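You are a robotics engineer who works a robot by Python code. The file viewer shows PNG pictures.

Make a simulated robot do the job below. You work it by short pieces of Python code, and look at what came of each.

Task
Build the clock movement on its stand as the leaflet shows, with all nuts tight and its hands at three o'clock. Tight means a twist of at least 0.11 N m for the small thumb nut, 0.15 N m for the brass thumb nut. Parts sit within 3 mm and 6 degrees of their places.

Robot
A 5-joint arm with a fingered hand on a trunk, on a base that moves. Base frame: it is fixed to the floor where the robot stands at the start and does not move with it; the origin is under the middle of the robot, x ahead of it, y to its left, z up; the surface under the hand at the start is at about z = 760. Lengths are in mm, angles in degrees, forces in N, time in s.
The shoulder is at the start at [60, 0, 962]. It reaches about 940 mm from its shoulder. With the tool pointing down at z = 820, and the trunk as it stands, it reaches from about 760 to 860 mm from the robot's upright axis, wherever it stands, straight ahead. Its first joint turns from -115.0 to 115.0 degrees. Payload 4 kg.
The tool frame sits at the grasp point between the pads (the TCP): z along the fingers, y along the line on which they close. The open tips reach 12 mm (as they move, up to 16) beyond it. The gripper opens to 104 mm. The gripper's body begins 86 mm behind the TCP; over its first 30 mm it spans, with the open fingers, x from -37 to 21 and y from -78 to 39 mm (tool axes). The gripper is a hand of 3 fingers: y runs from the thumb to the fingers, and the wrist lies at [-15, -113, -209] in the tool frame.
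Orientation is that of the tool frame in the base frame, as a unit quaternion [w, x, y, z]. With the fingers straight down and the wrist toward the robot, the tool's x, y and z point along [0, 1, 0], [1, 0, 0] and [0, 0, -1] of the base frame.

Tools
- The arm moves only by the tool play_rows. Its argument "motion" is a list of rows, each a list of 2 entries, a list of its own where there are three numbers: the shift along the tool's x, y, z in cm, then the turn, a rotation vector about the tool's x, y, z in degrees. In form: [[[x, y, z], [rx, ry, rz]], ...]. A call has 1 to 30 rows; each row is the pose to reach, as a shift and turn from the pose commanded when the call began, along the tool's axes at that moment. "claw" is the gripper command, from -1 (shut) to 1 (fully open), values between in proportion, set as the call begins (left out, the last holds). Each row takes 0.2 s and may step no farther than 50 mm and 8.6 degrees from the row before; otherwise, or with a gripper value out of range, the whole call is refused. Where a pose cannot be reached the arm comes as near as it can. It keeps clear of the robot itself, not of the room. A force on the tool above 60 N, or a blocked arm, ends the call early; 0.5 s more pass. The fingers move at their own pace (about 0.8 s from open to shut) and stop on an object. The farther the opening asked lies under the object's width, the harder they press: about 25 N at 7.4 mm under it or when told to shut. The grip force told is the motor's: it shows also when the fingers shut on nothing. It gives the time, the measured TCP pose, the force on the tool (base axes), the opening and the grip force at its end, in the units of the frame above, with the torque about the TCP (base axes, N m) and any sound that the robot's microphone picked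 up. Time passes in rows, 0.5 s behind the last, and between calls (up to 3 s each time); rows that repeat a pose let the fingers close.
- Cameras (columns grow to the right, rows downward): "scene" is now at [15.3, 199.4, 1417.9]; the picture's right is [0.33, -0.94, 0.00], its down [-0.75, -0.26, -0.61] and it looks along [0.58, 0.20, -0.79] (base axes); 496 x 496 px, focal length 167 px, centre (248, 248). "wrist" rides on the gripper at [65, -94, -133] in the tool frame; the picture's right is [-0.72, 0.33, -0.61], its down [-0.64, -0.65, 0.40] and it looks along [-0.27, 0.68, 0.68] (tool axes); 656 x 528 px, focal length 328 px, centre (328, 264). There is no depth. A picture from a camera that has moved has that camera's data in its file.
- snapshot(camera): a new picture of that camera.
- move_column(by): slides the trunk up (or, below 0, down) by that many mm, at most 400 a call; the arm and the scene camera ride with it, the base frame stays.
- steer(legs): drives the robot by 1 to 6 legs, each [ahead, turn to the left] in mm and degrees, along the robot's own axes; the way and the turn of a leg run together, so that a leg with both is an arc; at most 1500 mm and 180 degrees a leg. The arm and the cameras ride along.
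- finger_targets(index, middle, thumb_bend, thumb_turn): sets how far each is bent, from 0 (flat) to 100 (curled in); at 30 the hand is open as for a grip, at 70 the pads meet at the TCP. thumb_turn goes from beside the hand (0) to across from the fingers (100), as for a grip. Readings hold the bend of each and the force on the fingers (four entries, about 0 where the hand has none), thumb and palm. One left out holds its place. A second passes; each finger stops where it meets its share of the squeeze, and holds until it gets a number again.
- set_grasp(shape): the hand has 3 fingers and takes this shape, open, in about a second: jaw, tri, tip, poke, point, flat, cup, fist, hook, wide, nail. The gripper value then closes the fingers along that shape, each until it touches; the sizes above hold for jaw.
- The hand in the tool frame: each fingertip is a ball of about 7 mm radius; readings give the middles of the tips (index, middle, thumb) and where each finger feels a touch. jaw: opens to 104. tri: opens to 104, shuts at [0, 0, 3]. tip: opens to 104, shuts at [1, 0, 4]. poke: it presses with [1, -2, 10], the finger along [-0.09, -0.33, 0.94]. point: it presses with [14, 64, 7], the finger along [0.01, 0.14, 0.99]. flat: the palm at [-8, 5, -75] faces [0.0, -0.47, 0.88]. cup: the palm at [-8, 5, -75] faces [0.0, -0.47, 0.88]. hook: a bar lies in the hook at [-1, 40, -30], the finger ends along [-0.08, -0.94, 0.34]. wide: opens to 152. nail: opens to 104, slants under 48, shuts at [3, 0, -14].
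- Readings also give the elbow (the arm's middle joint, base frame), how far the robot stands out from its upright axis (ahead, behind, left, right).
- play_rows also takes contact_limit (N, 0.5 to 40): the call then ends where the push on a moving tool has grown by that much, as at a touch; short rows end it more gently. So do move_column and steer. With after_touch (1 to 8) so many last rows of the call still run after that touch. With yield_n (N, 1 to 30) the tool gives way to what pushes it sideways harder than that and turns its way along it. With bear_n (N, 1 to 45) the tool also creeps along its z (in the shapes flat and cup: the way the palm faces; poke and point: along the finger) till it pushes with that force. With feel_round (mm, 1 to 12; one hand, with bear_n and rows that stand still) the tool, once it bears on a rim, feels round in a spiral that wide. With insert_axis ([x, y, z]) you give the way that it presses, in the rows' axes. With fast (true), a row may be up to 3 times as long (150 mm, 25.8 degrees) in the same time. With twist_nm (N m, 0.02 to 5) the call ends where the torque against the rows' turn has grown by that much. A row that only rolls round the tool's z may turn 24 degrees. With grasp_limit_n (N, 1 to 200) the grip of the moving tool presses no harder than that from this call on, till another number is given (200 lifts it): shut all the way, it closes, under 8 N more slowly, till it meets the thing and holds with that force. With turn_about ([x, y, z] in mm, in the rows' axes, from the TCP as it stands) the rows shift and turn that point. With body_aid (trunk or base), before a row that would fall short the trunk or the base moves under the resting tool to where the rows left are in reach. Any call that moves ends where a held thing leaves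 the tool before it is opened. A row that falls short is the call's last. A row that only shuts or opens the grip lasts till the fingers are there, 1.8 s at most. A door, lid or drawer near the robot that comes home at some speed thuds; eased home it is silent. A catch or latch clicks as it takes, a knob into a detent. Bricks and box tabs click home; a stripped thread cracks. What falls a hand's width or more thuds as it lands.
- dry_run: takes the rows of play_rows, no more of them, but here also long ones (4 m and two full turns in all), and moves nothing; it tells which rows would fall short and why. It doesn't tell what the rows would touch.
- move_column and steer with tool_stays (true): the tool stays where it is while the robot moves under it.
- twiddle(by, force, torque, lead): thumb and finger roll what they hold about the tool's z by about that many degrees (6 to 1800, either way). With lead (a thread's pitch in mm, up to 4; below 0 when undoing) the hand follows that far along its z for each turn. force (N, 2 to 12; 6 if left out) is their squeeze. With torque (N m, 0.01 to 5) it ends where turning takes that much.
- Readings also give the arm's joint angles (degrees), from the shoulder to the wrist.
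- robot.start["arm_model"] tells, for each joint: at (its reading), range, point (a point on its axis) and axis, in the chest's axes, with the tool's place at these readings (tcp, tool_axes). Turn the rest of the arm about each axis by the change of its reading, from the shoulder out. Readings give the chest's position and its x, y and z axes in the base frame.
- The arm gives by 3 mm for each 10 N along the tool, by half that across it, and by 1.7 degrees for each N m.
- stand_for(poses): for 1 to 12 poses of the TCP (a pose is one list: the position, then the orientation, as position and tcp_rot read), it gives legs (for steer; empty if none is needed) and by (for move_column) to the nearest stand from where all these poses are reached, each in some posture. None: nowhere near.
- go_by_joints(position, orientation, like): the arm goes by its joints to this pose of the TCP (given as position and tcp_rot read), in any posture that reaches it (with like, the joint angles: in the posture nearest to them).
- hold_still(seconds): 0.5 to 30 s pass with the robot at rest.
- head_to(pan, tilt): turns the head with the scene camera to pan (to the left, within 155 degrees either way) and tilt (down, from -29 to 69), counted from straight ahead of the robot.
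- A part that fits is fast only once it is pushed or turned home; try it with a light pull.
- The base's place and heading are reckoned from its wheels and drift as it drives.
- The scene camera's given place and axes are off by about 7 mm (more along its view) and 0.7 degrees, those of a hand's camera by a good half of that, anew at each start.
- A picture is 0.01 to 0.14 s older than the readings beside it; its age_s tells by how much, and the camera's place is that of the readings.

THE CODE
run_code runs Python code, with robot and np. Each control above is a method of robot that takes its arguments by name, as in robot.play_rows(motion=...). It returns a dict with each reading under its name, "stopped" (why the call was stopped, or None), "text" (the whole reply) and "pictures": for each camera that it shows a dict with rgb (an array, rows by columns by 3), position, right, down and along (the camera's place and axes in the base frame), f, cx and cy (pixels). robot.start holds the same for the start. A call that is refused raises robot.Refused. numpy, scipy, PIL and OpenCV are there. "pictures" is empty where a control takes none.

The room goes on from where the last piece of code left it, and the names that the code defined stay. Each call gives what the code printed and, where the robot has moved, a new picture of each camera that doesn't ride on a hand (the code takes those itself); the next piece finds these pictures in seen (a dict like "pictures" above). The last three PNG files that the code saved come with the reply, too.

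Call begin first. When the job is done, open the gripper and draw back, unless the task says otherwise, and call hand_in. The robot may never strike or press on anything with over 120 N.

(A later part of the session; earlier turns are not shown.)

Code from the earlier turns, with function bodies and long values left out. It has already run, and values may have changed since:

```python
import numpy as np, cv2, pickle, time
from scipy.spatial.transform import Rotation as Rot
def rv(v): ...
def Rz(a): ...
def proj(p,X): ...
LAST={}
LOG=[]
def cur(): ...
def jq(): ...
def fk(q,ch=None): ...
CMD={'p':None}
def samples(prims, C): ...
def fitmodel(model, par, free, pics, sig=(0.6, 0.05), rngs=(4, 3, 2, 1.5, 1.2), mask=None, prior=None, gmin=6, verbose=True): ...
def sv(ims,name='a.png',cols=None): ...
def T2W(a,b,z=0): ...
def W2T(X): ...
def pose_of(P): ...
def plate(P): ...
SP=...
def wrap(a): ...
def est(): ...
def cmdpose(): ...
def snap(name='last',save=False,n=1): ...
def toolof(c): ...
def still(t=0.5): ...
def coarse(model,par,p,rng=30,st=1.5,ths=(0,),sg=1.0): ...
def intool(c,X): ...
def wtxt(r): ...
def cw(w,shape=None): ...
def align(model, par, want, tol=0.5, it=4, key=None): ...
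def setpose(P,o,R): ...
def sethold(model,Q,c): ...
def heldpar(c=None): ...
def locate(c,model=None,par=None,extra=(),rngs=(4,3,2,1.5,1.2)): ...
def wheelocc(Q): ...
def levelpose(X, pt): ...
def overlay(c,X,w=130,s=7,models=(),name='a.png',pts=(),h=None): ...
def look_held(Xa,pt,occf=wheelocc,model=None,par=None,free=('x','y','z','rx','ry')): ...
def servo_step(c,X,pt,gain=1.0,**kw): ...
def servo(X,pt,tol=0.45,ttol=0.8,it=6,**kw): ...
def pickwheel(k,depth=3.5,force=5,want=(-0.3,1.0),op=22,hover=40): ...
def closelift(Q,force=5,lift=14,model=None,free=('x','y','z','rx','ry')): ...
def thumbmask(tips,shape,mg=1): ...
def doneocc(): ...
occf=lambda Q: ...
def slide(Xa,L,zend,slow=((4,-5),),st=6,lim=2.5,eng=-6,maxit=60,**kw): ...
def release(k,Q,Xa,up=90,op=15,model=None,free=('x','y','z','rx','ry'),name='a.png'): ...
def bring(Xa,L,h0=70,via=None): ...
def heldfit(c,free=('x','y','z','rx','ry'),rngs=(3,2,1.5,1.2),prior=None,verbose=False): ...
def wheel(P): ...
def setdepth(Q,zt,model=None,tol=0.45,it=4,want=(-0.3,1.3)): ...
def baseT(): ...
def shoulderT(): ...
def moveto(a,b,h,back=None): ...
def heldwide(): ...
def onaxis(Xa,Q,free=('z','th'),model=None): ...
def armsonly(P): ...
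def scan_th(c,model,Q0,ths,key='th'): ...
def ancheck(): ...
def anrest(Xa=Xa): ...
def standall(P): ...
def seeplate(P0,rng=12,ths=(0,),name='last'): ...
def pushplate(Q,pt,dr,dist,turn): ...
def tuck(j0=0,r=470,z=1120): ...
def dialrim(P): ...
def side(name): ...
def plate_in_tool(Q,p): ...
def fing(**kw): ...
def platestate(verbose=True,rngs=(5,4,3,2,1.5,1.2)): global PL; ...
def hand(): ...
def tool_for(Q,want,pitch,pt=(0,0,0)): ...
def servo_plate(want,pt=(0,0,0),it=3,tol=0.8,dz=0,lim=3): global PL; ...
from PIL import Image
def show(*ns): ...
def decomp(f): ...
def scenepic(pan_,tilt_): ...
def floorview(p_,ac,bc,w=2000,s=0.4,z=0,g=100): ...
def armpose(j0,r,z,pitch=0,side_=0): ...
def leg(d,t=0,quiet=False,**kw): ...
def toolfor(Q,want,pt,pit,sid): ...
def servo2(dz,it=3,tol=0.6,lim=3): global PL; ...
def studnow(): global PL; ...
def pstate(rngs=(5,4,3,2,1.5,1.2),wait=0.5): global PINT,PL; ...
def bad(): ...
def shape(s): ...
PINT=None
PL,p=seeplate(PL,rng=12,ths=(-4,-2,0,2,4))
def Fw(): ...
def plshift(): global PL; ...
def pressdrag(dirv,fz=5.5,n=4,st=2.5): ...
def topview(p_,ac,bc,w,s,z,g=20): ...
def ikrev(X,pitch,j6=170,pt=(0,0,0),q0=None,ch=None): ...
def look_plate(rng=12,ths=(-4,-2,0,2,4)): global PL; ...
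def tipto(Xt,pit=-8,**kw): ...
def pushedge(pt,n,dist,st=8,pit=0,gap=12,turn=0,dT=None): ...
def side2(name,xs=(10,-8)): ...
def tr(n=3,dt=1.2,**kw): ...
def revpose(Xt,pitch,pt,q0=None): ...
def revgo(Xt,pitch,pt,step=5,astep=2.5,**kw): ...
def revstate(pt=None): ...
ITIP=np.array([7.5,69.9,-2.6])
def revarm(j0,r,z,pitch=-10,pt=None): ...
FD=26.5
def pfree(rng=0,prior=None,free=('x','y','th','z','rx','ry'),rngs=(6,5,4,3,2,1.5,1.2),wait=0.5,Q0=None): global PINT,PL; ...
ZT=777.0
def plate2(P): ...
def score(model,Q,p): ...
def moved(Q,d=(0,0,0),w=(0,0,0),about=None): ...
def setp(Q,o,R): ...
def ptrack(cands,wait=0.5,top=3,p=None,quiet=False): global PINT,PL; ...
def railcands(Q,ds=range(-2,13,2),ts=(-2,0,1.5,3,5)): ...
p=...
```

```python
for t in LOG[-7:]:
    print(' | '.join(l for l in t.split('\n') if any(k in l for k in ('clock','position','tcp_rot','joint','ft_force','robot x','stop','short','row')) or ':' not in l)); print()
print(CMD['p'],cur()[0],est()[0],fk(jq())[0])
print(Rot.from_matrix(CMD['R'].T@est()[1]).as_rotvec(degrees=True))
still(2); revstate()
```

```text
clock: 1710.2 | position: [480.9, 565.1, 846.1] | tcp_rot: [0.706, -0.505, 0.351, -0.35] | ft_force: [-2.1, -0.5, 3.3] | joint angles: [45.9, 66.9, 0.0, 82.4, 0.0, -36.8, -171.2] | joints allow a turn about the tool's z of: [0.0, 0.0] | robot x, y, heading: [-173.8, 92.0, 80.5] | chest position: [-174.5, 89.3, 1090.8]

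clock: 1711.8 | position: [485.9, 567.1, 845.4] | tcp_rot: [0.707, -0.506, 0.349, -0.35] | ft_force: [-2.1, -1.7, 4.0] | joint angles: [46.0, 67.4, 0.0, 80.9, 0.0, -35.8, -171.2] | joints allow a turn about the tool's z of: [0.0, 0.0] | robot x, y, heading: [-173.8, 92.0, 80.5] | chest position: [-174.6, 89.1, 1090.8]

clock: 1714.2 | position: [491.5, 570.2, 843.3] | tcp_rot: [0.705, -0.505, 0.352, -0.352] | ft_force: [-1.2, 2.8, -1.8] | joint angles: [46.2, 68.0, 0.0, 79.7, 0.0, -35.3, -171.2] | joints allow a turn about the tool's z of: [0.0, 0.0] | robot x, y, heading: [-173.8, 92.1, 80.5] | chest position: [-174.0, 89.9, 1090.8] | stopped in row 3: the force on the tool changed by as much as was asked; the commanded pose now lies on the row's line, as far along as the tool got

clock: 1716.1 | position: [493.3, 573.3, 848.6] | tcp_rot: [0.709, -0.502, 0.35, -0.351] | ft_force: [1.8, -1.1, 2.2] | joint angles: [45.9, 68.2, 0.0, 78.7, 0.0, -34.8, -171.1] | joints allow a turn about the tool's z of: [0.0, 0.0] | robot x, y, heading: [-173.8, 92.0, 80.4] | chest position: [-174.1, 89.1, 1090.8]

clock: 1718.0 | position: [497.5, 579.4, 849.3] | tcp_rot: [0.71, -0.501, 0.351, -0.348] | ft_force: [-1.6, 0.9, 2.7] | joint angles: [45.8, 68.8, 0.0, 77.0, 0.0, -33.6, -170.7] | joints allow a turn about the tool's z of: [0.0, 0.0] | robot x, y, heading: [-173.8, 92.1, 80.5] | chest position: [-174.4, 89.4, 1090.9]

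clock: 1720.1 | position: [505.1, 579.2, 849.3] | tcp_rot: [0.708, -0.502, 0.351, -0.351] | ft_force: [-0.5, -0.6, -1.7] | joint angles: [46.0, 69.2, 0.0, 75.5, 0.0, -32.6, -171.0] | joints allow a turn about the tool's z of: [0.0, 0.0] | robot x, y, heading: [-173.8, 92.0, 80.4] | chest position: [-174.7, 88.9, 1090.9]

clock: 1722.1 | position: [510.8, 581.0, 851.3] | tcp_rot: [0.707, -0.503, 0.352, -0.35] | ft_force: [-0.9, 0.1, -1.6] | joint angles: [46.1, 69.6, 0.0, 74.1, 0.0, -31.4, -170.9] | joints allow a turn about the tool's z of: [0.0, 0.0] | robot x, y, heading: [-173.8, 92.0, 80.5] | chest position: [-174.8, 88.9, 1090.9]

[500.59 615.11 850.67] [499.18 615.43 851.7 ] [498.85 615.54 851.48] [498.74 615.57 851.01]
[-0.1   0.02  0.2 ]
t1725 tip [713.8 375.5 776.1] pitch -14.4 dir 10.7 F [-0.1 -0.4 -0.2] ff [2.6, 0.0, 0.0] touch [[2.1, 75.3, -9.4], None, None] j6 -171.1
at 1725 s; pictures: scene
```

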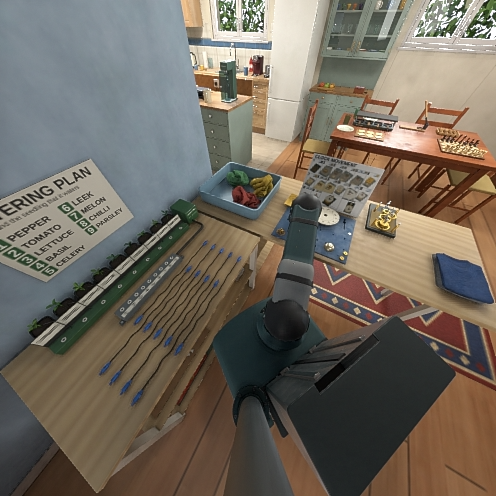

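```python
for t in LOG[-10:]:
    print(' | '.join(l for l in t.split('\n') if any(l.startswith(k) for k in ('clock','bend','finger','touch','grip','ft_'))))
hand(); print(LAST['bend'])
```

```text
clock: 1704.4 | ft_force: [-0.9, 0.0, 3.6] | grip_width: 32.5 | grip_force: 1.8 | bend: [22.0, 90.0, 98.0, 87.0] | finger forces: [3.9, 0.0, 0.0, 0.0, 0.0, 0.1] | fingertips: [[7.8, 69.8, -1.9], [-9.9, -14.2, -39.6], [17.6, 30.9, -26.9]] | touch: [[11.2, 76.9, -1.5], -, -]
clock: 1706.8 | ft_force: [0.5, 0.6, 3.0] | grip_width: 33.4 | grip_force: 2.4 | bend: [20.0, 90.0, 98.0, 87.0] | finger forces: [3.2, 0.1, 0.0, 0.1, 0.0, 0.0] | fingertips: [[7.7, 71.9, -3.7], [-9.9, -14.2, -39.6], [17.6, 30.9, -26.9]] | touch: [[11.7, 78.4, -1.3], -, -]
clock: 1708.6 | ft_force: [-2.4, 0.8, 3.4] | grip_width: 32.9 | grip_force: 1.7 | bend: [21.0, 90.0, 98.0, 87.0] | finger forces: [3.6, 0.0, 0.0, 0.0, 0.0, 0.0] | fingertips: [[8.5, 70.5, -2.9], [-9.9, -14.2, -39.6], [17.6, 30.9, -26.9]] | touch: [[11.7, 77.4, -0.8], -, -]
clock: 1710.2 | ft_force: [-2.1, -0.5, 3.3] | grip_width: 32.3 | grip_force: 3.2 | bend: [21.0, 90.0, 98.0, 87.0] | finger forces: [5.7, 0.0, 0.0, 0.0, 0.0, 0.0] | fingertips: [[8.5, 70.5, -1.6], [-9.9, -14.2, -39.6], [17.6, 30.9, -26.9]] | touch: [[12.1, 73.7, 0.1], -, -]
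clock: 1711.8 | ft_force: [-2.1, -1.7, 4.0] | grip_width: 32.6 | grip_force: 3.1 | bend: [21.0, 90.0, 98.0, 87.0] | finger forces: [6.3, 0.0, 0.1, 0.0, 0.1, 0.0] | fingertips: [[8.6, 70.8, -3.1], [-9.9, -14.2, -39.6], [17.6, 30.9, -26.9]] | touch: [[12.0, 75.3, -1.8], -, -]
clock: 1714.2 | ft_force: [-1.2, 2.8, -1.8] | grip_width: 30.4 | grip_force: 3.1 | bend: [23.0, 90.0, 98.0, 87.0] | finger forces: [5.7, 0.0, 0.1, 0.0, 0.0, 0.1] | fingertips: [[13.8, 67.7, -1.3], [-9.9, -14.2, -39.6], [17.6, 30.9, -26.9]] | touch: [[18.4, 47.2, -49.8], -, -]
clock: 1716.1 | ft_force: [1.8, -1.1, 2.2] | grip_width: 36.0 | grip_force: 2.6 | bend: [19.0, 90.0, 98.0, 87.0] | finger forces: [6.2, 0.1, 0.0, 0.0, 0.0, 0.1] | fingertips: [[1.7, 72.8, -5.3], [-9.9, -14.2, -39.6], [17.6, 30.9, -26.9]] | touch: [[3.4, 74.9, -5.0], -, -]
clock: 1718.0 | ft_force: [-1.6, 0.9, 2.7] | grip_width: 33.7 | grip_force: 3.6 | bend: [19.0, 90.0, 98.0, 87.0] | finger forces: [6.8, 0.0, 0.0, 0.0, 0.0, 0.0] | fingertips: [[12.3, 73.3, -3.9], [-9.9, -14.2, -39.6], [17.6, 30.9, -26.9]] | touch: [[15.4, 73.1, -3.6], -, -]
clock: 1720.1 | ft_force: [-0.5, -0.6, -1.7] | grip_width: 36.4 | grip_force: 1.1 | bend: [19.0, 90.0, 98.0, 87.0] | finger forces: [1.9, 0.1, 0.0, 0.0, 0.0, 0.1] | fingertips: [[-0.7, 72.7, -5.0], [-9.9, -14.2, -39.6], [17.6, 30.9, -26.9]] | touch: [[1.8, 61.7, -12.2], -, -]
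clock: 1722.1 | ft_force: [-0.9, 0.1, -1.6] | grip_width: 32.2 | grip_force: 1.5 | bend: [21.0, 90.0, 98.0, 87.0] | finger forces: [2.3, 0.0, 0.1, 0.1, 0.0, 0.1] | fingertips: [[14.2, 70.9, -2.3], [-9.9, -14.2, -39.6], [17.6, 30.9, -26.9]] | touch: [[13.3, 60.3, -12.0], -, -]
w 38.5 gf 1.4 ff [2.6, 0.0, 0.0] tips [[0.8, 76.6, -7.8], [-9.9, -14.2, -39.6], [17.6, 30.9, -26.9]] touch [[2.1, 75.3, -9.4], None, None] F [0.0, -0.38, -0.17] M [-0.02, 0.0, -0.03]
[17.0, 90.0, 98.0, 87.0]
at 1725 s; pictures: none, as the robot has not moved
```

```python
ims=[]
for i in range(6):
    still(0.5); print(LAST['clock'],LAST['fingertips'][0],LAST['bend'][0],LAST['finger forces'][0],LAST.get('touch'),LAST['ft_force'])
    p=snap(); ims.append(overlay(p,toolof(p)[0]+toolof(p)[1]@[8,55,-30],100,5,name=None))
p=ptrack(railcands(PL,range(-4,5,2)))
sv(ims,'a.png',3)
```

```text
1725.5 [0.8, 76.6, -7.8] 17.0 2.5 [[2.0, 75.1, -8.6], None, None] [-0.5, -0.1, 0.1]
1726.0 [0.8, 76.6, -7.8] 17.0 2.4 [[2.6, 75.4, -8.6], None, None] [0.7, -0.3, 0.6]
1726.5 [0.8, 76.6, -7.8] 17.0 2.5 [[2.1, 75.7, -9.4], None, None] [-0.4, -0.5, 0.1]
1727.0 [0.8, 76.6, -7.8] 17.0 2.5 [[2.6, 75.1, -9.1], None, None] [-0.5, 0.0, 0.5]
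1727.5 [0.8, 76.6, -7.8] 17.0 2.5 [[2.5, 74.6, -8.9], None, None] [-0.2, -1.6, -0.2]
1728.0 [0.8, 76.6, -7.8] 17.0 2.5 [[1.6, 75.4, -9.6], None, None] [-0.1, 0.2, -0.5]
   plate [778.1 377.3 787.2] yaw -92.2 normal(T a,b) [1.3 0. ] tip in plate [  4.6 -64.1 -13.1] ctr in tool [ 7.3 80.5 57.4] sc 587 med 0.09
at 1729 s; pictures: scene, a.png
```

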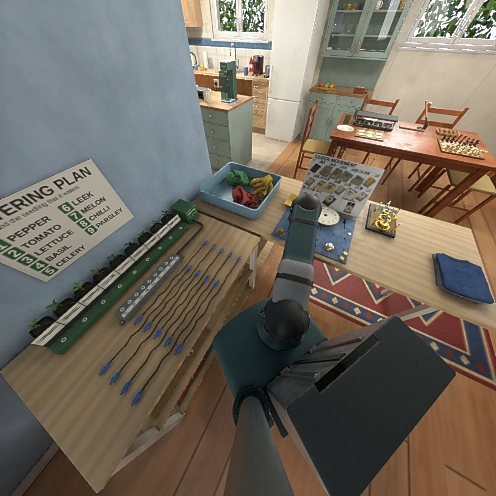

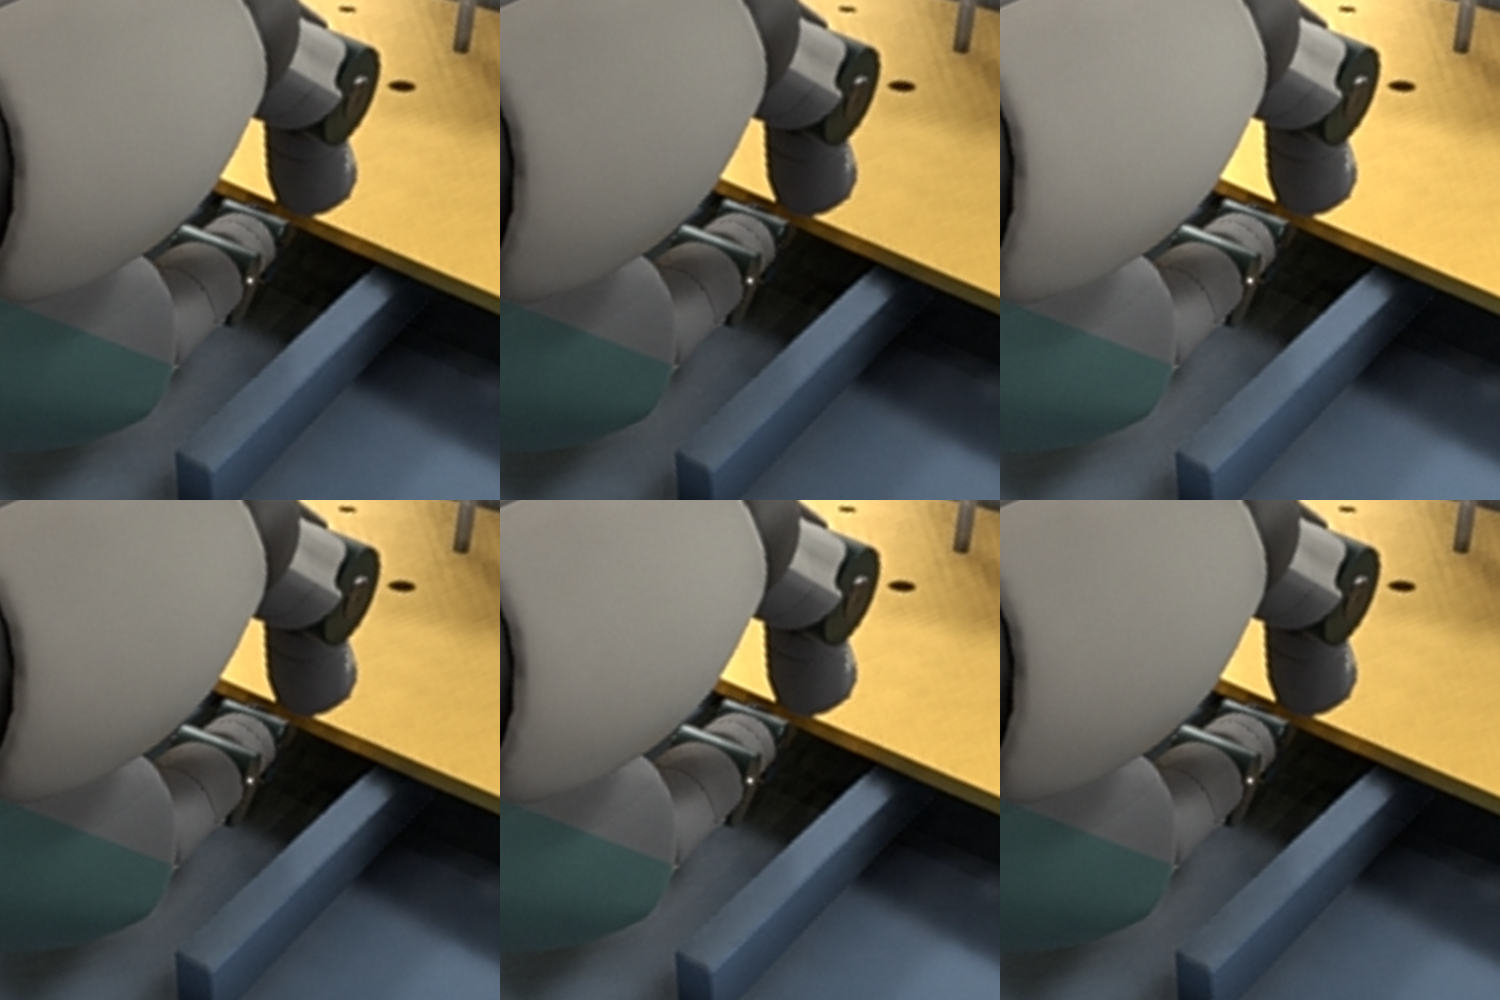

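```python
P,R=cmdpose(); X=P+R@ITIP; t=W2T(X); print(t)
revgo(T2W(690,366,782),12-FD,ITIP,step=3); revstate()
revgo(T2W(675,364,784),12-FD,ITIP,step=3); revgo(T2W(660,362,850),-7,ITIP,step=12); revstate(); hand()
shape('point'); still(2); hand()
p=ptrack(railcands(PL,range(-8,5,2),(-1.3,0)))
sv([topview(p,780,380,200,4,786.5,20),topview(p,840,380,200,4,762,20)],'a.png')
```

```text
[720. 367. 782.]
t1731 tip [685.  379.2 779.4] pitch -14.5 dir 11.0 F [-0.5 -1.7 -0.8] ff [1.2, 0.0, 0.1] touch [[-9.9, 79.9, -5.0], None, None] j6 -171.0
t1734 tip [654.3 377.7 849.1] pitch -6.9 dir 11.2 F [-0.3  0.2 -1.1] ff [0.0, 0.0, 0.0] touch None j6 -170.9
w 37.6 gf 0.1 ff [0.0, 0.0, 0.0] tips [[-6.8, 72.0, -5.1], [-9.9, -14.2, -39.6], [17.6, 30.9, -26.9]] touch None F None M [-0.02, -0.02, 0.01]
w 96.0 gf 0.0 ff [0.0, 0.0, 0.1] tips [[14.4, 63.0, 0.5], [-10.8, -7.5, -56.8], [17.6, 30.9, -26.9]] touch None F [-0.13, -0.21, -0.13] M [0.01, 0.03, 0.0]
   plate [778.  377.2 786.7] yaw -92.2 normal(T a,b) [0.1 0. ] tip in plate [  25.  -115.8   68.7] ctr in tool [ 21.3 145.5 109.6] sc 684 med 0.08
at 1738 s; pictures: scene, a.png
```

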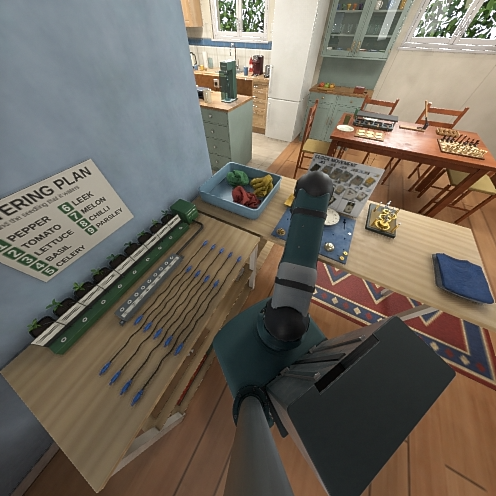

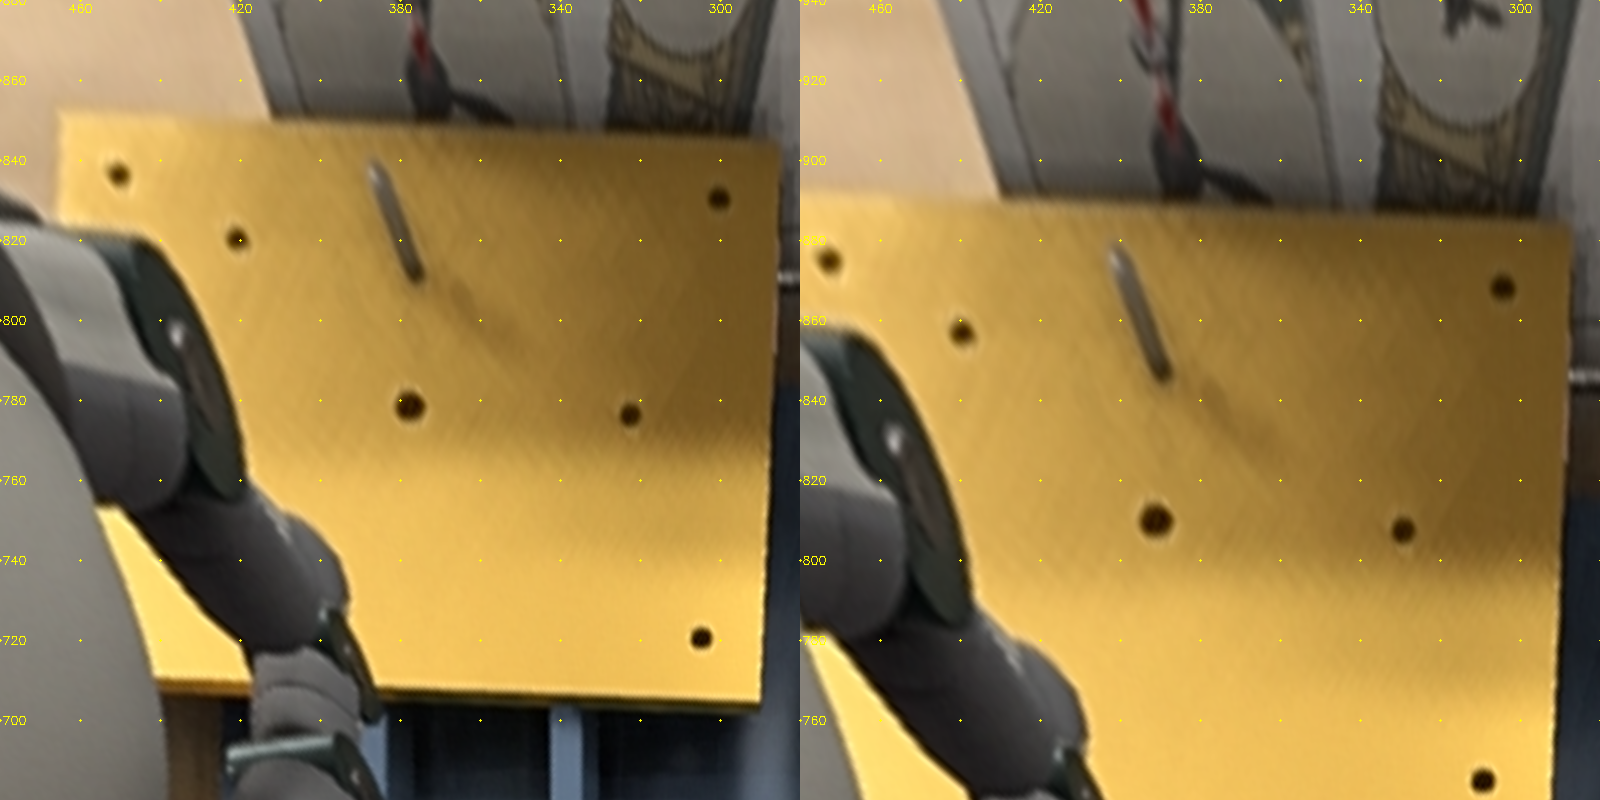

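```python
ITIP=np.array([14.0,63.0,0.3]); FD=13.7
revgo(T2W(690,371,800),7-FD,ITIP,step=10); p=ptrack([PL]); revstate()
r=revgo(T2W(692,371.5,782),7-FD,ITIP,step=4,contact_limit=2); revstate()
r=revgo(T2W(693,371.5,772),7-FD,ITIP,step=1,contact_limit=1.0); p=ptrack([PL]); revstate(); print(LAST['fingertips'])
overlay(p,T2W(715,365,780),200,5,[plate2(PL)],'b.png',pts=[toolof(p)[0]+toolof(p)[1]@ITIP])
```

```text
plate [778.5 376.9 787. ] yaw -92.1 normal(T a,b) [-0. -0.] tip in plate [  7.3 -91.2  13.1] ctr in tool [27.  84.7 89.4] sc 695 med 0.08
t1740 tip [688.1 373.2 800.9] pitch -6.6 dir 12.0 F [-0.1  0.2  0. ] ff [0.0, 0.1, 0.0] touch None j6 -170.6
t1741 tip [690.9 372.7 781.6] pitch -6.5 dir 11.9 F [ 0.2  0.5 -0.1] ff [0.0, 0.0, 0.0] touch None j6 -170.7
STOPPED stopped in row 9: the force on the tool changed by as much as was asked; the commanded pose now lies on the row's line, as far along as the tool got
   plate [778.  377.3 786.4] yaw -92.2 normal(T a,b) [0.1 0. ] tip in plate [  7.2 -87.3 -11. ] ctr in tool [22.1 60.4 87.9] sc 732 med 0.09
t1744 tip [690.7 373.8 775.9] pitch -6.4 dir 11.9 F [-0.5 -0.4  0.3] ff [0.2, 0.1, 0.0] touch None j6 -170.7
[[13.6, 62.7, 0.0], [-10.8, -7.5, -56.8], [17.6, 30.9, -26.9]]
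at 1744 s; pictures: scene, b.png
```

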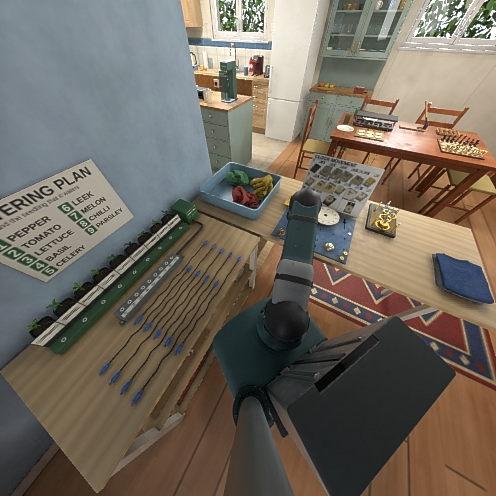

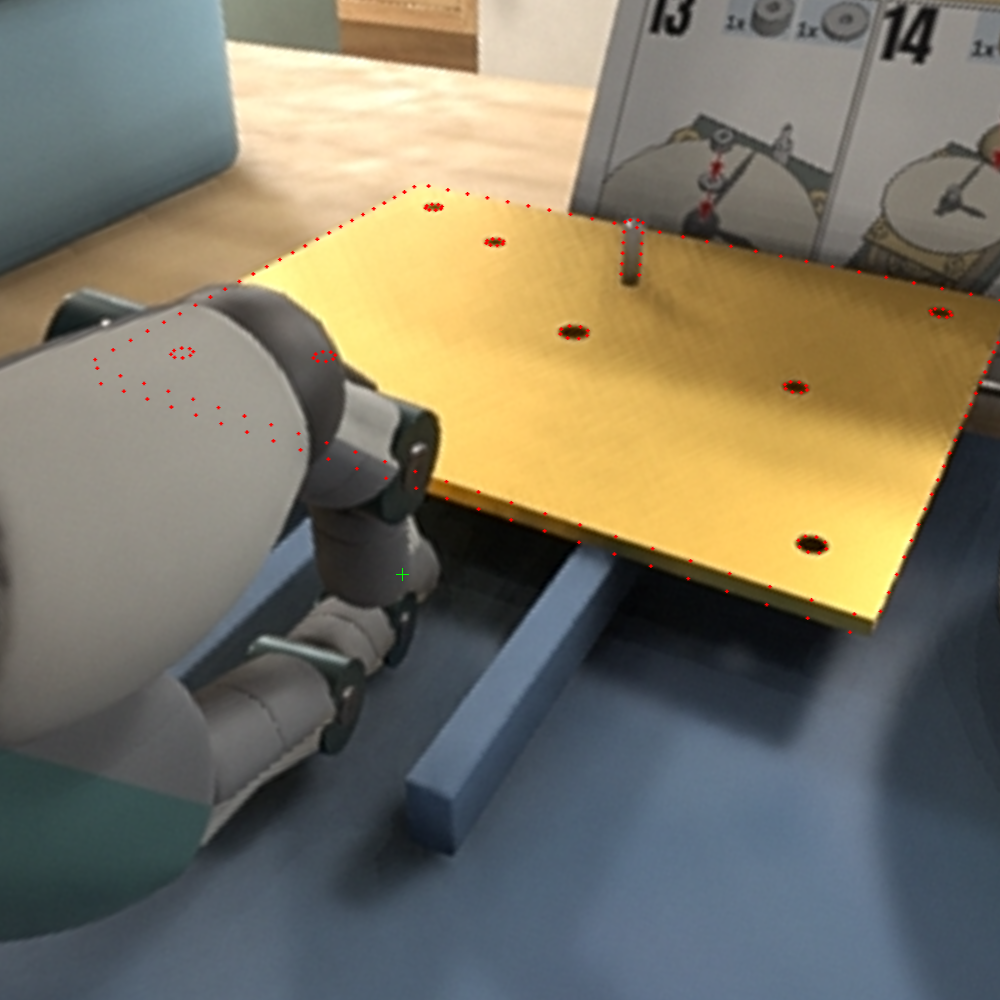

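```python
def railcands(Q,ds=range(-6,7,2),ts=(-1.5,0,1.5,3)):
    piv=T2W(790,365,782.8); return [moved(moved(Q,T2W(d,0,0)),w=T2W(0,t,0),about=piv) for d in ds for t in ts]
for a,b,z in ((702,373,776.5),(711,373.5,776.5),(720,374,776.7),(729,374.5,777),(738,375.5,777.3)):
    r=revgo(T2W(a,b,z),7-FD,ITIP,step=2.5,contact_limit=7); p=ptrack(railcands(PL)); revstate(); print('     ',LAST['fingertips'][0])
    if r['stopped']: break
overlay(p,T2W(740,365,780),220,4.5,[plate2(PL)],'b.png',pts=[toolof(p)[0]+toolof(p)[1]@ITIP])
```

```text
plate [778.6 376.9 787. ] yaw -92.3 normal(T a,b) [0.1 0. ] tip in plate [  8.1 -76.5 -11. ] ctr in tool [19.6 60.  77.4] sc 727 med 0.09
t1746 tip [702.1 371.7 776.5] pitch -6.7 dir 11.8 F [-0.2 -0.1 -0.1] ff [0.1, 0.1, 0.1] touch None j6 -171.5
      [13.6, 62.7, 0.0]
   plate [777.7 377.3 786.6] yaw -92.2 normal(T a,b) [ 0.1 -0.1] tip in plate [  7.6 -67.   -9.8] ctr in tool [18.7 59.8 68. ] sc 702 med 0.10
t1748 tip [711.6 372.  777.3] pitch -6.7 dir 11.7 F [-0.3 -0.1 -0.6] ff [0.8, 0.1, 0.0] touch [[13.2, 56.0, -2.2], None, None] j6 -171.5
      [14.1, 62.3, 0.0]
   plate [778.3 377.4 787.2] yaw -92.1 normal(T a,b) [ 0.3 -0.1] tip in plate [  6.1 -58.6 -10.2] ctr in tool [18.3 59.  59.8] sc 700 med 0.10
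t1750 tip [720.  373.9 777.9] pitch -6.7 dir 11.7 F [-0.4  0.2 -1. ] ff [1.6, 0.1, 0.0] touch [[13.2, 55.8, -5.0], None, None] j6 -171.6
      [14.0, 62.6, 0.2]
   plate [778.3 377.  787.2] yaw -92.3 normal(T a,b) [ 2.2 -0.1] tip in plate [  5.8 -48.5 -10.5] ctr in tool [17.3 59.  50.7] sc 683 med 0.10
t1751 tip [730.  372.8 779.1] pitch -7.1 dir 11.5 F [-0.7 -0.5 -1.6] ff [1.5, 0.1, 0.0] touch [[13.4, 52.8, -20.7], None, None] j6 -171.5
      [14.6, 61.9, 0.8]
   plate [778.5 377.3 788. ] yaw -92.2 normal(T a,b) [ 4.  -0.1] tip in plate [  2.4 -40.5 -11.1] ctr in tool [17.1 57.3 41.4] sc 693 med 0.10
t1753 tip [738.  376.6 780.4] pitch -7.1 dir 11.5 F [-0.7 -0.5 -1.4] ff [1.7, 0.0, 0.0] touch [[12.3, 47.7, -29.5], None, None] j6 -171.5
      [12.5, 61.1, -0.2]
at 1753 s; pictures: scene, b.png
```

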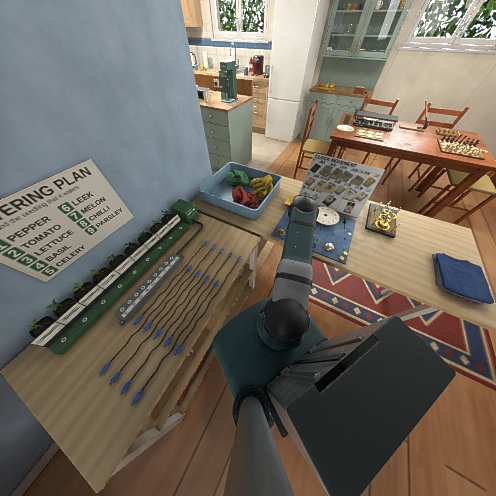

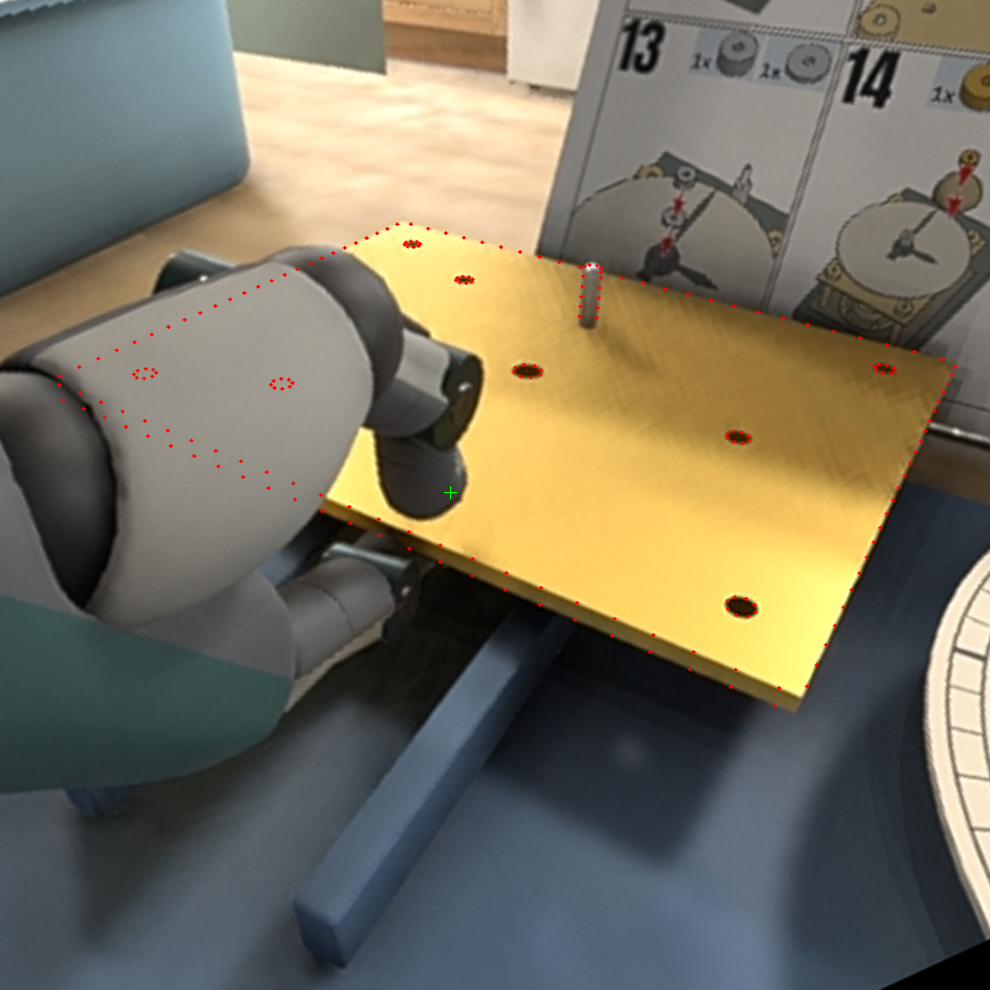

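```python
for a,b,z in ((745,376,777.3),(751,376.5,777.3),(757,377,777.3),(762,377.3,777.3)):
    r=revgo(T2W(a,b,z),7-FD,ITIP,step=2.5,contact_limit=7); p=ptrack(railcands(PL)); revstate(); print('     ',LAST['fingertips'][0])
    if r['stopped'] or LAST['finger forces'][1]>0.8 or W2T(pose_of(PL)[0])[0]>783: break
overlay(p,T2W(750,365,780),220,4.5,[plate2(PL)],'b.png',pts=[toolof(p)[0]+toolof(p)[1]@ITIP])
```

```text
plate [779.  377.3 788.4] yaw -91.8 normal(T a,b) [ 5.  -0.1] tip in plate [  4.  -33.4 -13.5] ctr in tool [16.  56.1 35.7] sc 689 med 0.11
t1755 tip [745.  374.6 777.9] pitch -7.0 dir 11.4 F [-1.4 -0.4 -1. ] ff [1.7, 0.0, 0.0] touch [[12.1, 45.1, -36.2], None, None] j6 -171.6
      [14.8, 62.5, 0.0]
   plate [780.  377.4 787.6] yaw -91.3 normal(T a,b) [ 5.6 -0.1] tip in plate [  2.1 -30.  -13. ] ctr in tool [16.3 56.  31.1] sc 665 med 0.10
t1756 tip [749.6 376.3 778.5] pitch -7.1 dir 11.4 F [-1.  -0.1 -1.1] ff [1.6, 0.1, 0.0] touch [[12.9, 43.7, -40.2], None, None] j6 -171.6
      [14.2, 62.5, -0.9]
   plate [781.1 376.9 788.4] yaw -90.6 normal(T a,b) [ 7.  -0.1] tip in plate [  0.9 -25.1 -14.9] ctr in tool [16.  54.6 26.4] sc 646 med 0.09
t1758 tip [754.5 376.2 776.8] pitch -7.0 dir 11.3 F [-0.7  0.  -0.8] ff [1.3, 0.1, 0.0] touch [[11.9, 41.8, -45.3], None, None] j6 -171.6
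      [14.0, 63.3, -1.4]
   plate [781.9 376.2 788.7] yaw -90.6 normal(T a,b) [ 9.5 -0. ] tip in plate [  0.8 -17.6 -14.2] ctr in tool [15.2 53.4 21.6] sc 601 med 0.10
t1759 tip [762.9 376.  778.6] pitch -7.1 dir 11.2 F [-1.4  0.4 -1.3] ff [1.7, 0.0, 0.2] touch [[12.1, 37.1, -48.5], None, None] j6 -171.5
      [14.2, 62.2, 0.8]
at 1759 s; pictures: scene, b.png
```

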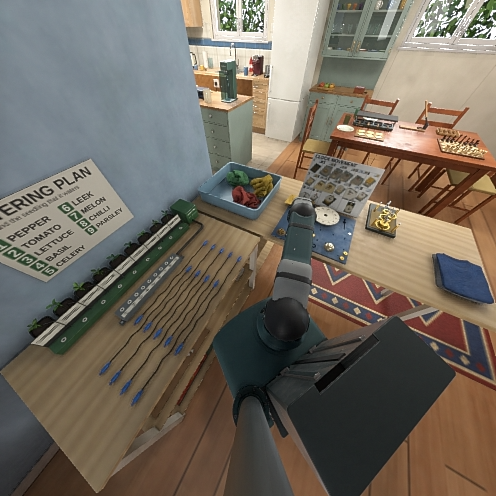

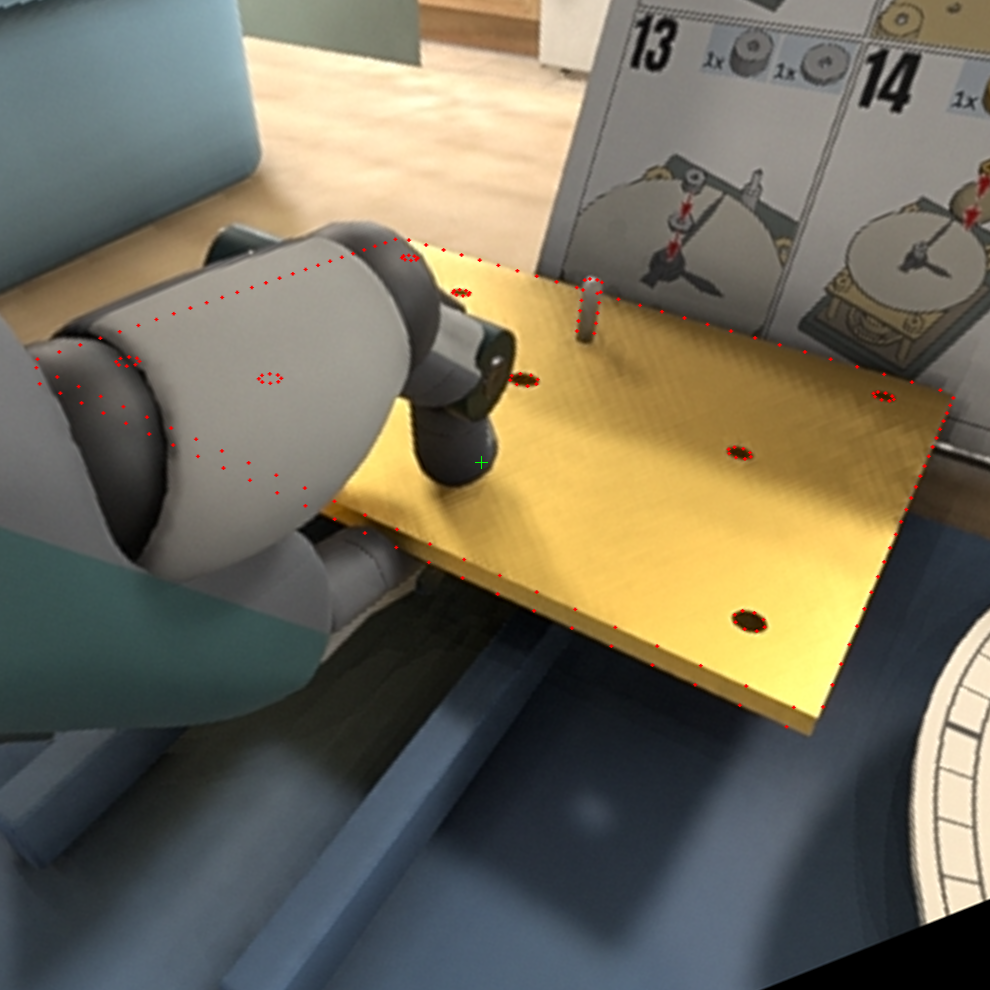

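```python
EP=np.array([12,42,-48.])
def handcands(p=None):
    P,Rt=est(); Q=dict(PL); setp(Q,P+Rt@PINT[0],Rt@PINT[1]); ax=Rt[:,0]; c=P+Rt@ITIP
    return [PL]+[moved(Q,w=ax*t,about=c) for t in (-6,-4,-2,0,2,4,6)]+[moved(PL,w=T2W(0,t,0),about=T2W(790,365,782.8)) for t in (-2,2,4)]
def lift(dp,dz,da=0,db=0,n=1,lim=14,**kw):
    for i in range(n):
        P,R=cmdpose(); X=P+R@EP; pit=np.degrees(np.arcsin(-R[2,2]))
        r=revgo(X+T2W(da,db,dz),pit+dp,EP,step=2,astep=1.2,**kw)
        still(0.5); p=snap(); ptrack(handcands(),p=p); revstate(); print('     ',LAST['fingertips'],LAST['moment'])
        if r['stopped']: break
    return p
p=lift(-3,1.5,n=4)
overlay(p,T2W(750,365,790),220,4.5,[plate2(PL)],'b.png',pts=[toolof(p)[0]+toolof(p)[1]@ITIP])
```

```text
plate [781.8 377.1 788.4] yaw -90.7 normal(T a,b) [10.2  0. ] tip in plate [ -0.7 -19.3 -10.2] ctr in tool [16.2 59.  20. ] sc 569 med 0.09
t1761 tip [762.  377.6 782.6] pitch -9.9 dir 11.2 F [-0.3 -0.3 -1.4] ff [1.3, 0.0, 0.0] touch [[12.0, 38.8, -48.9], None, None] j6 -171.8
      [[12.8, 62.5, -1.3], [-10.8, -7.5, -56.8], [17.6, 30.9, -26.9]] [-0.01, -0.01, 0.02]
   plate [782.4 376.6 788.8] yaw -90.8 normal(T a,b) [11.  -0.1] tip in plate [ -0.2 -16.5  -9.4] ctr in tool [16.8 61.7 19.7] sc 539 med 0.12
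t1763 tip [765.1 377.  784.3] pitch -12.5 dir 11.2 F [-0.7  0.3 -3.4] ff [4.1, 0.1, 0.0] touch [[12.7, 58.8, 2.0], None, None] j6 -171.4
      [[14.3, 64.2, 1.0], [-10.8, -7.5, -56.8], [17.6, 30.9, -26.9]] [-0.06, 0.08, 0.02]
   plate [783.3 376.  789.3] yaw -90.9 normal(T a,b) [15.8  0. ] tip in plate [ -0.2 -18.7  -9.5] ctr in tool [17.5 66.  19.4] sc 499 med 0.18
t1764 tip [763.1 377.1 785.8] pitch -15.4 dir 11.2 F [-0.7 -0.2 -6.1] ff [7.4, 0.5, 1.2] touch [[14.5, 61.8, 2.2], [-8.5, 33.3, -40.9], [17.5, 36.3, -30.0]] j6 -171.6
      [[14.1, 64.9, -1.2], [-9.3, -7.6, -57.9], [17.1, 30.7, -26.8]] [-0.1, 0.21, 0.01]
   plate [778.  375.6 799.7] yaw -92.2 normal(T a,b) [10.3 -3.2] tip in plate [ -0.9 -12.9 -11.3] ctr in tool [17.6 59.8 16. ] sc 228 med 0.55
t1766 tip [763.2 377.7 791.7] pitch -18.4 dir 11.3 F [ 0.1  0.2 -8.1] ff [11.0, 3.2, 1.3] touch [[14.0, 60.2, 0.6], [-8.4, 31.8, -37.8], [17.2, 36.9, -31.0]] j6 -171.3
      [[14.4, 64.1, -0.3], [-8.4, -8.6, -58.0], [17.4, 31.4, -28.2]] [-0.11, 0.29, 0.0]
at 1766 s; pictures: scene, b.png
```

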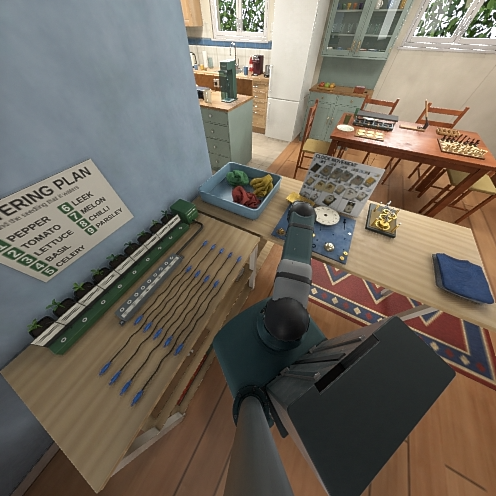

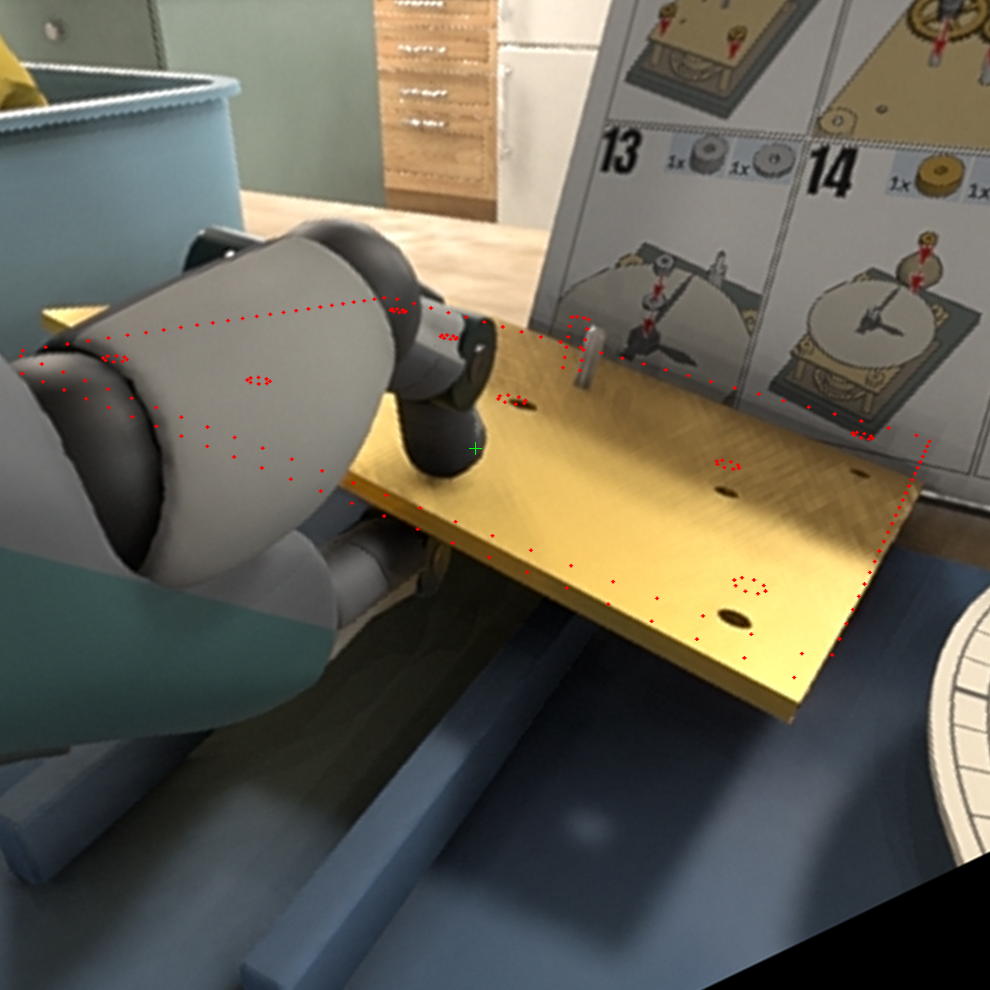

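```python
def widecands(Q,rp=(-6,-3,0,3,6,9),rr=(-6,-3,0,3,6,9),ds=(-4,0,4),dz=(-2,0,2)):
    P,Rt=est(); c=P+Rt@ITIP+[0,0,9]; o,R=pose_of(Q)
    return [moved(Q,d=R[:,1]*d+[0,0,z],w=R[:,0]*(-a)+R[:,1]*b,about=c) for a in rp for b in rr for d in ds for z in dz]
Q=dict(PL); setp(Q,T2W(782,376,793),rv(T2W(0,15,0))@Rz(SP['th']-91))
still(); p=snap(); ptrack(widecands(Q,rp=(-4,-2,0,2,4,6),rr=(-2,0,2,4,6,8,10)),p=p,top=6)
overlay(p,T2W(750,365,790),220,4.5,[plate2(PL)],'b.png',pts=[toolof(p)[0]+toolof(p)[1]@ITIP]); revstate()
```

```text
plate [783.8 375.5 797.1] yaw -94.0 normal(T a,b) [10.3 -8.7] tip in plate [ -0.1 -18.9  -7. ] ctr in tool [19.2 63.8 20.6] sc 430 med 0.15
t1767 tip [763.9 377.8 794.7] pitch -18.4 dir 11.3 F [-0.2  0.1 -8. ] ff [11.1, 3.4, 1.1] touch [[14.4, 57.4, 2.7], [-8.4, 31.9, -38.8], [18.5, 36.8, -29.7]] j6 -171.3
at 1767 s; pictures: scene, b.png
```

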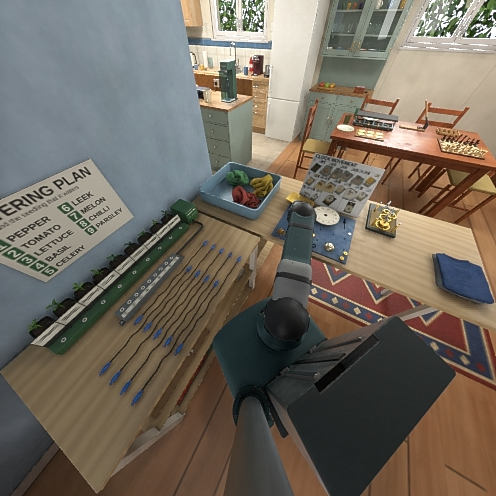

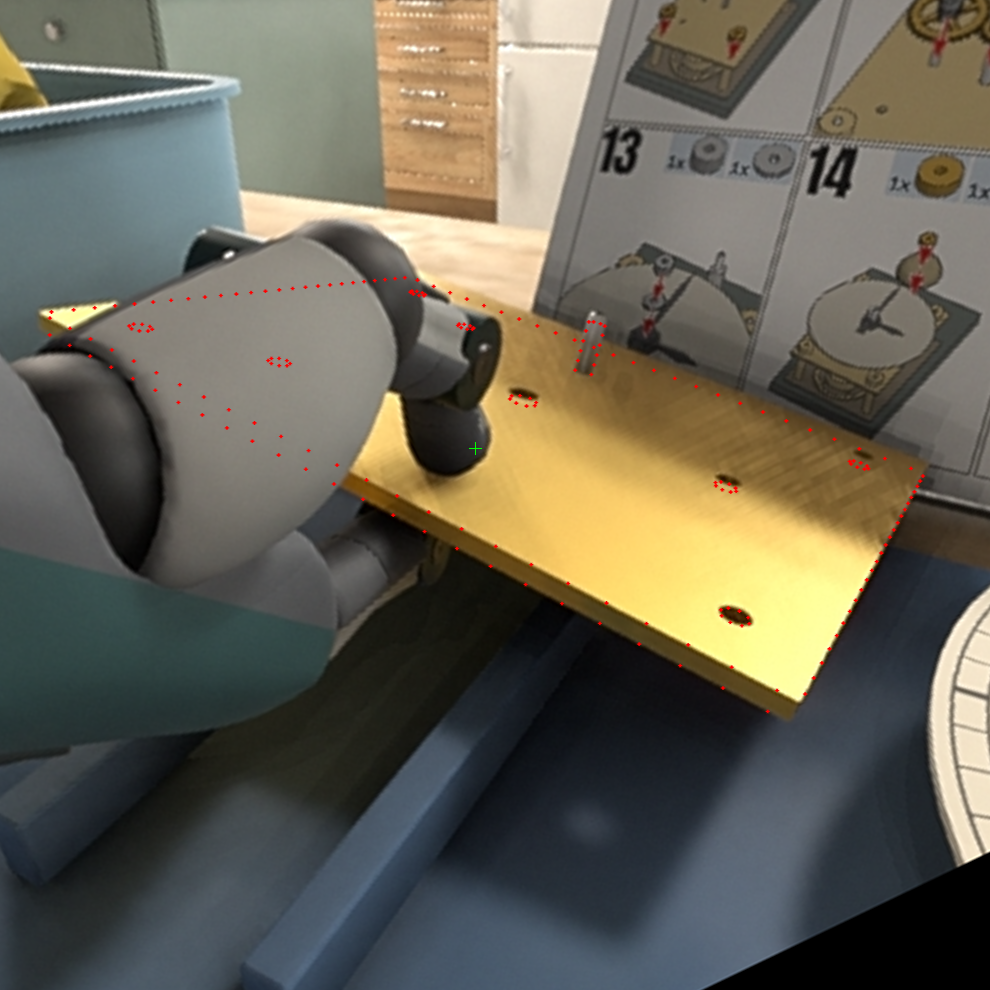

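```python
P,R=cmdpose(); X=P+R@EP; pit=np.degrees(np.arcsin(-R[2,2]))
r=revgo(X+T2W(-10,-2,16),pit-8.5,EP,step=2,astep=1.0); still(1.5); revstate()
p=snap(); Image.fromarray(p['rgb']).resize((1312,1056),Image.LANCZOS).save('a.png')
Q=handcands()[4]
ptrack(widecands(Q,rp=(-4,-3,-2,-1,0,1,2),rr=(-2,-1,0,1,2),ds=(-2,0,2),dz=(-1,0,1,2)),p=p,top=8)
overlay(p,pose_of(PL)[0]+T2W(-25,-10,0),220,4.5,[plate2(PL)],'b.png')
for i in range(4):
    still(5); p2=snap(); ptrack([PL],p=p2); revstate(); print('     ',LAST['fingertips'])
```

```text
t1771 tip [754.8 376.1 816.2] pitch -27.0 dir 11.3 F [ 0.3 -0.2 -7.9] ff [11.1, 4.6, 0.6] touch [[14.3, 58.7, 2.1], [-9.0, 31.8, -38.5], [18.8, 36.3, -31.3]] j6 -171.5
   plate [772.8 372.  823.2] yaw -94.7 normal(T a,b) [ 2.8 -9.9] tip in plate [ -1.4 -18.8  -9.5] ctr in tool [19.7 63.8 20.6] sc 504 med 0.11
   plate [766.2 370.  826.1] yaw -95.5 normal(T a,b) [  4.7 -11.2] tip in plate [ -1.3 -13.1 -13. ] ctr in tool [19.9 57.6 16.4] sc 268 med 0.45
t1776 tip [753.2 374.5 815.4] pitch -26.9 dir 11.3 F [-0.1 -0.  -8.1] ff [11.0, 4.4, 0.4] touch [[13.7, 58.6, 2.2], [-9.1, 31.8, -36.4], [16.8, 36.9, -30.6]] j6 -171.5
      [[13.9, 62.6, -0.4], [-10.3, -6.7, -56.8], [18.4, 31.6, -28.2]]
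   plate [763.8 370.8 828.1] yaw -97.2 normal(T a,b) [  4.3 -10.8] tip in plate [ -2.2  -9.8 -13.8] ctr in tool [19.3 55.4 14.4] sc 143 med 0.33
t1781 tip [753.8 376.8 816.7] pitch -27.1 dir 11.4 F [ 0.   0.1 -7.6] ff [8.8, 2.0, 1.6] touch [[14.0, 59.3, 1.8], [-7.1, 29.4, -27.6], [16.3, 34.8, -28.0]] j6 -171.6
      [[13.3, 63.0, 0.3], [-10.3, -6.7, -56.8], [17.9, 29.9, -25.7]]
   plate [759.7 368.9 828.4] yaw -97.3 normal(T a,b) [  3.5 -10.7] tip in plate [ -3.3  -6.7 -12.9] ctr in tool [20.3 53.2 10.5] sc 120 med 0.59
t1786 tip [753.1 375.5 817.8] pitch -27.2 dir 11.4 F [ 0.1  0.3 -6.8] ff [8.6, 0.0, 2.2] touch [[15.3, 57.1, 1.0], None, [16.4, 36.0, -30.1]] j6 -171.6
      [[14.3, 61.7, -0.2], [-10.2, -6.6, -58.1], [17.7, 30.0, -27.0]]
   plate [760.1 369.2 828.7] yaw -98.3 normal(T a,b) [  4.7 -10.6] tip in plate [ -2.7  -5.7 -14. ] ctr in tool [20.  53.1 11.2] sc 127 med 0.38
t1791 tip [754.2 375.4 816.8] pitch -27.1 dir 11.4 F [ 0.1  0.3 -6.8] ff [8.5, 0.1, 2.2] touch [[14.8, 59.0, 1.3], None, [16.4, 35.9, -29.6]] j6 -171.6
      [[14.7, 62.8, 0.5], [-10.2, -6.6, -58.1], [17.4, 30.7, -27.0]]
at 1792 s; pictures: scene, a.png, b.png
```

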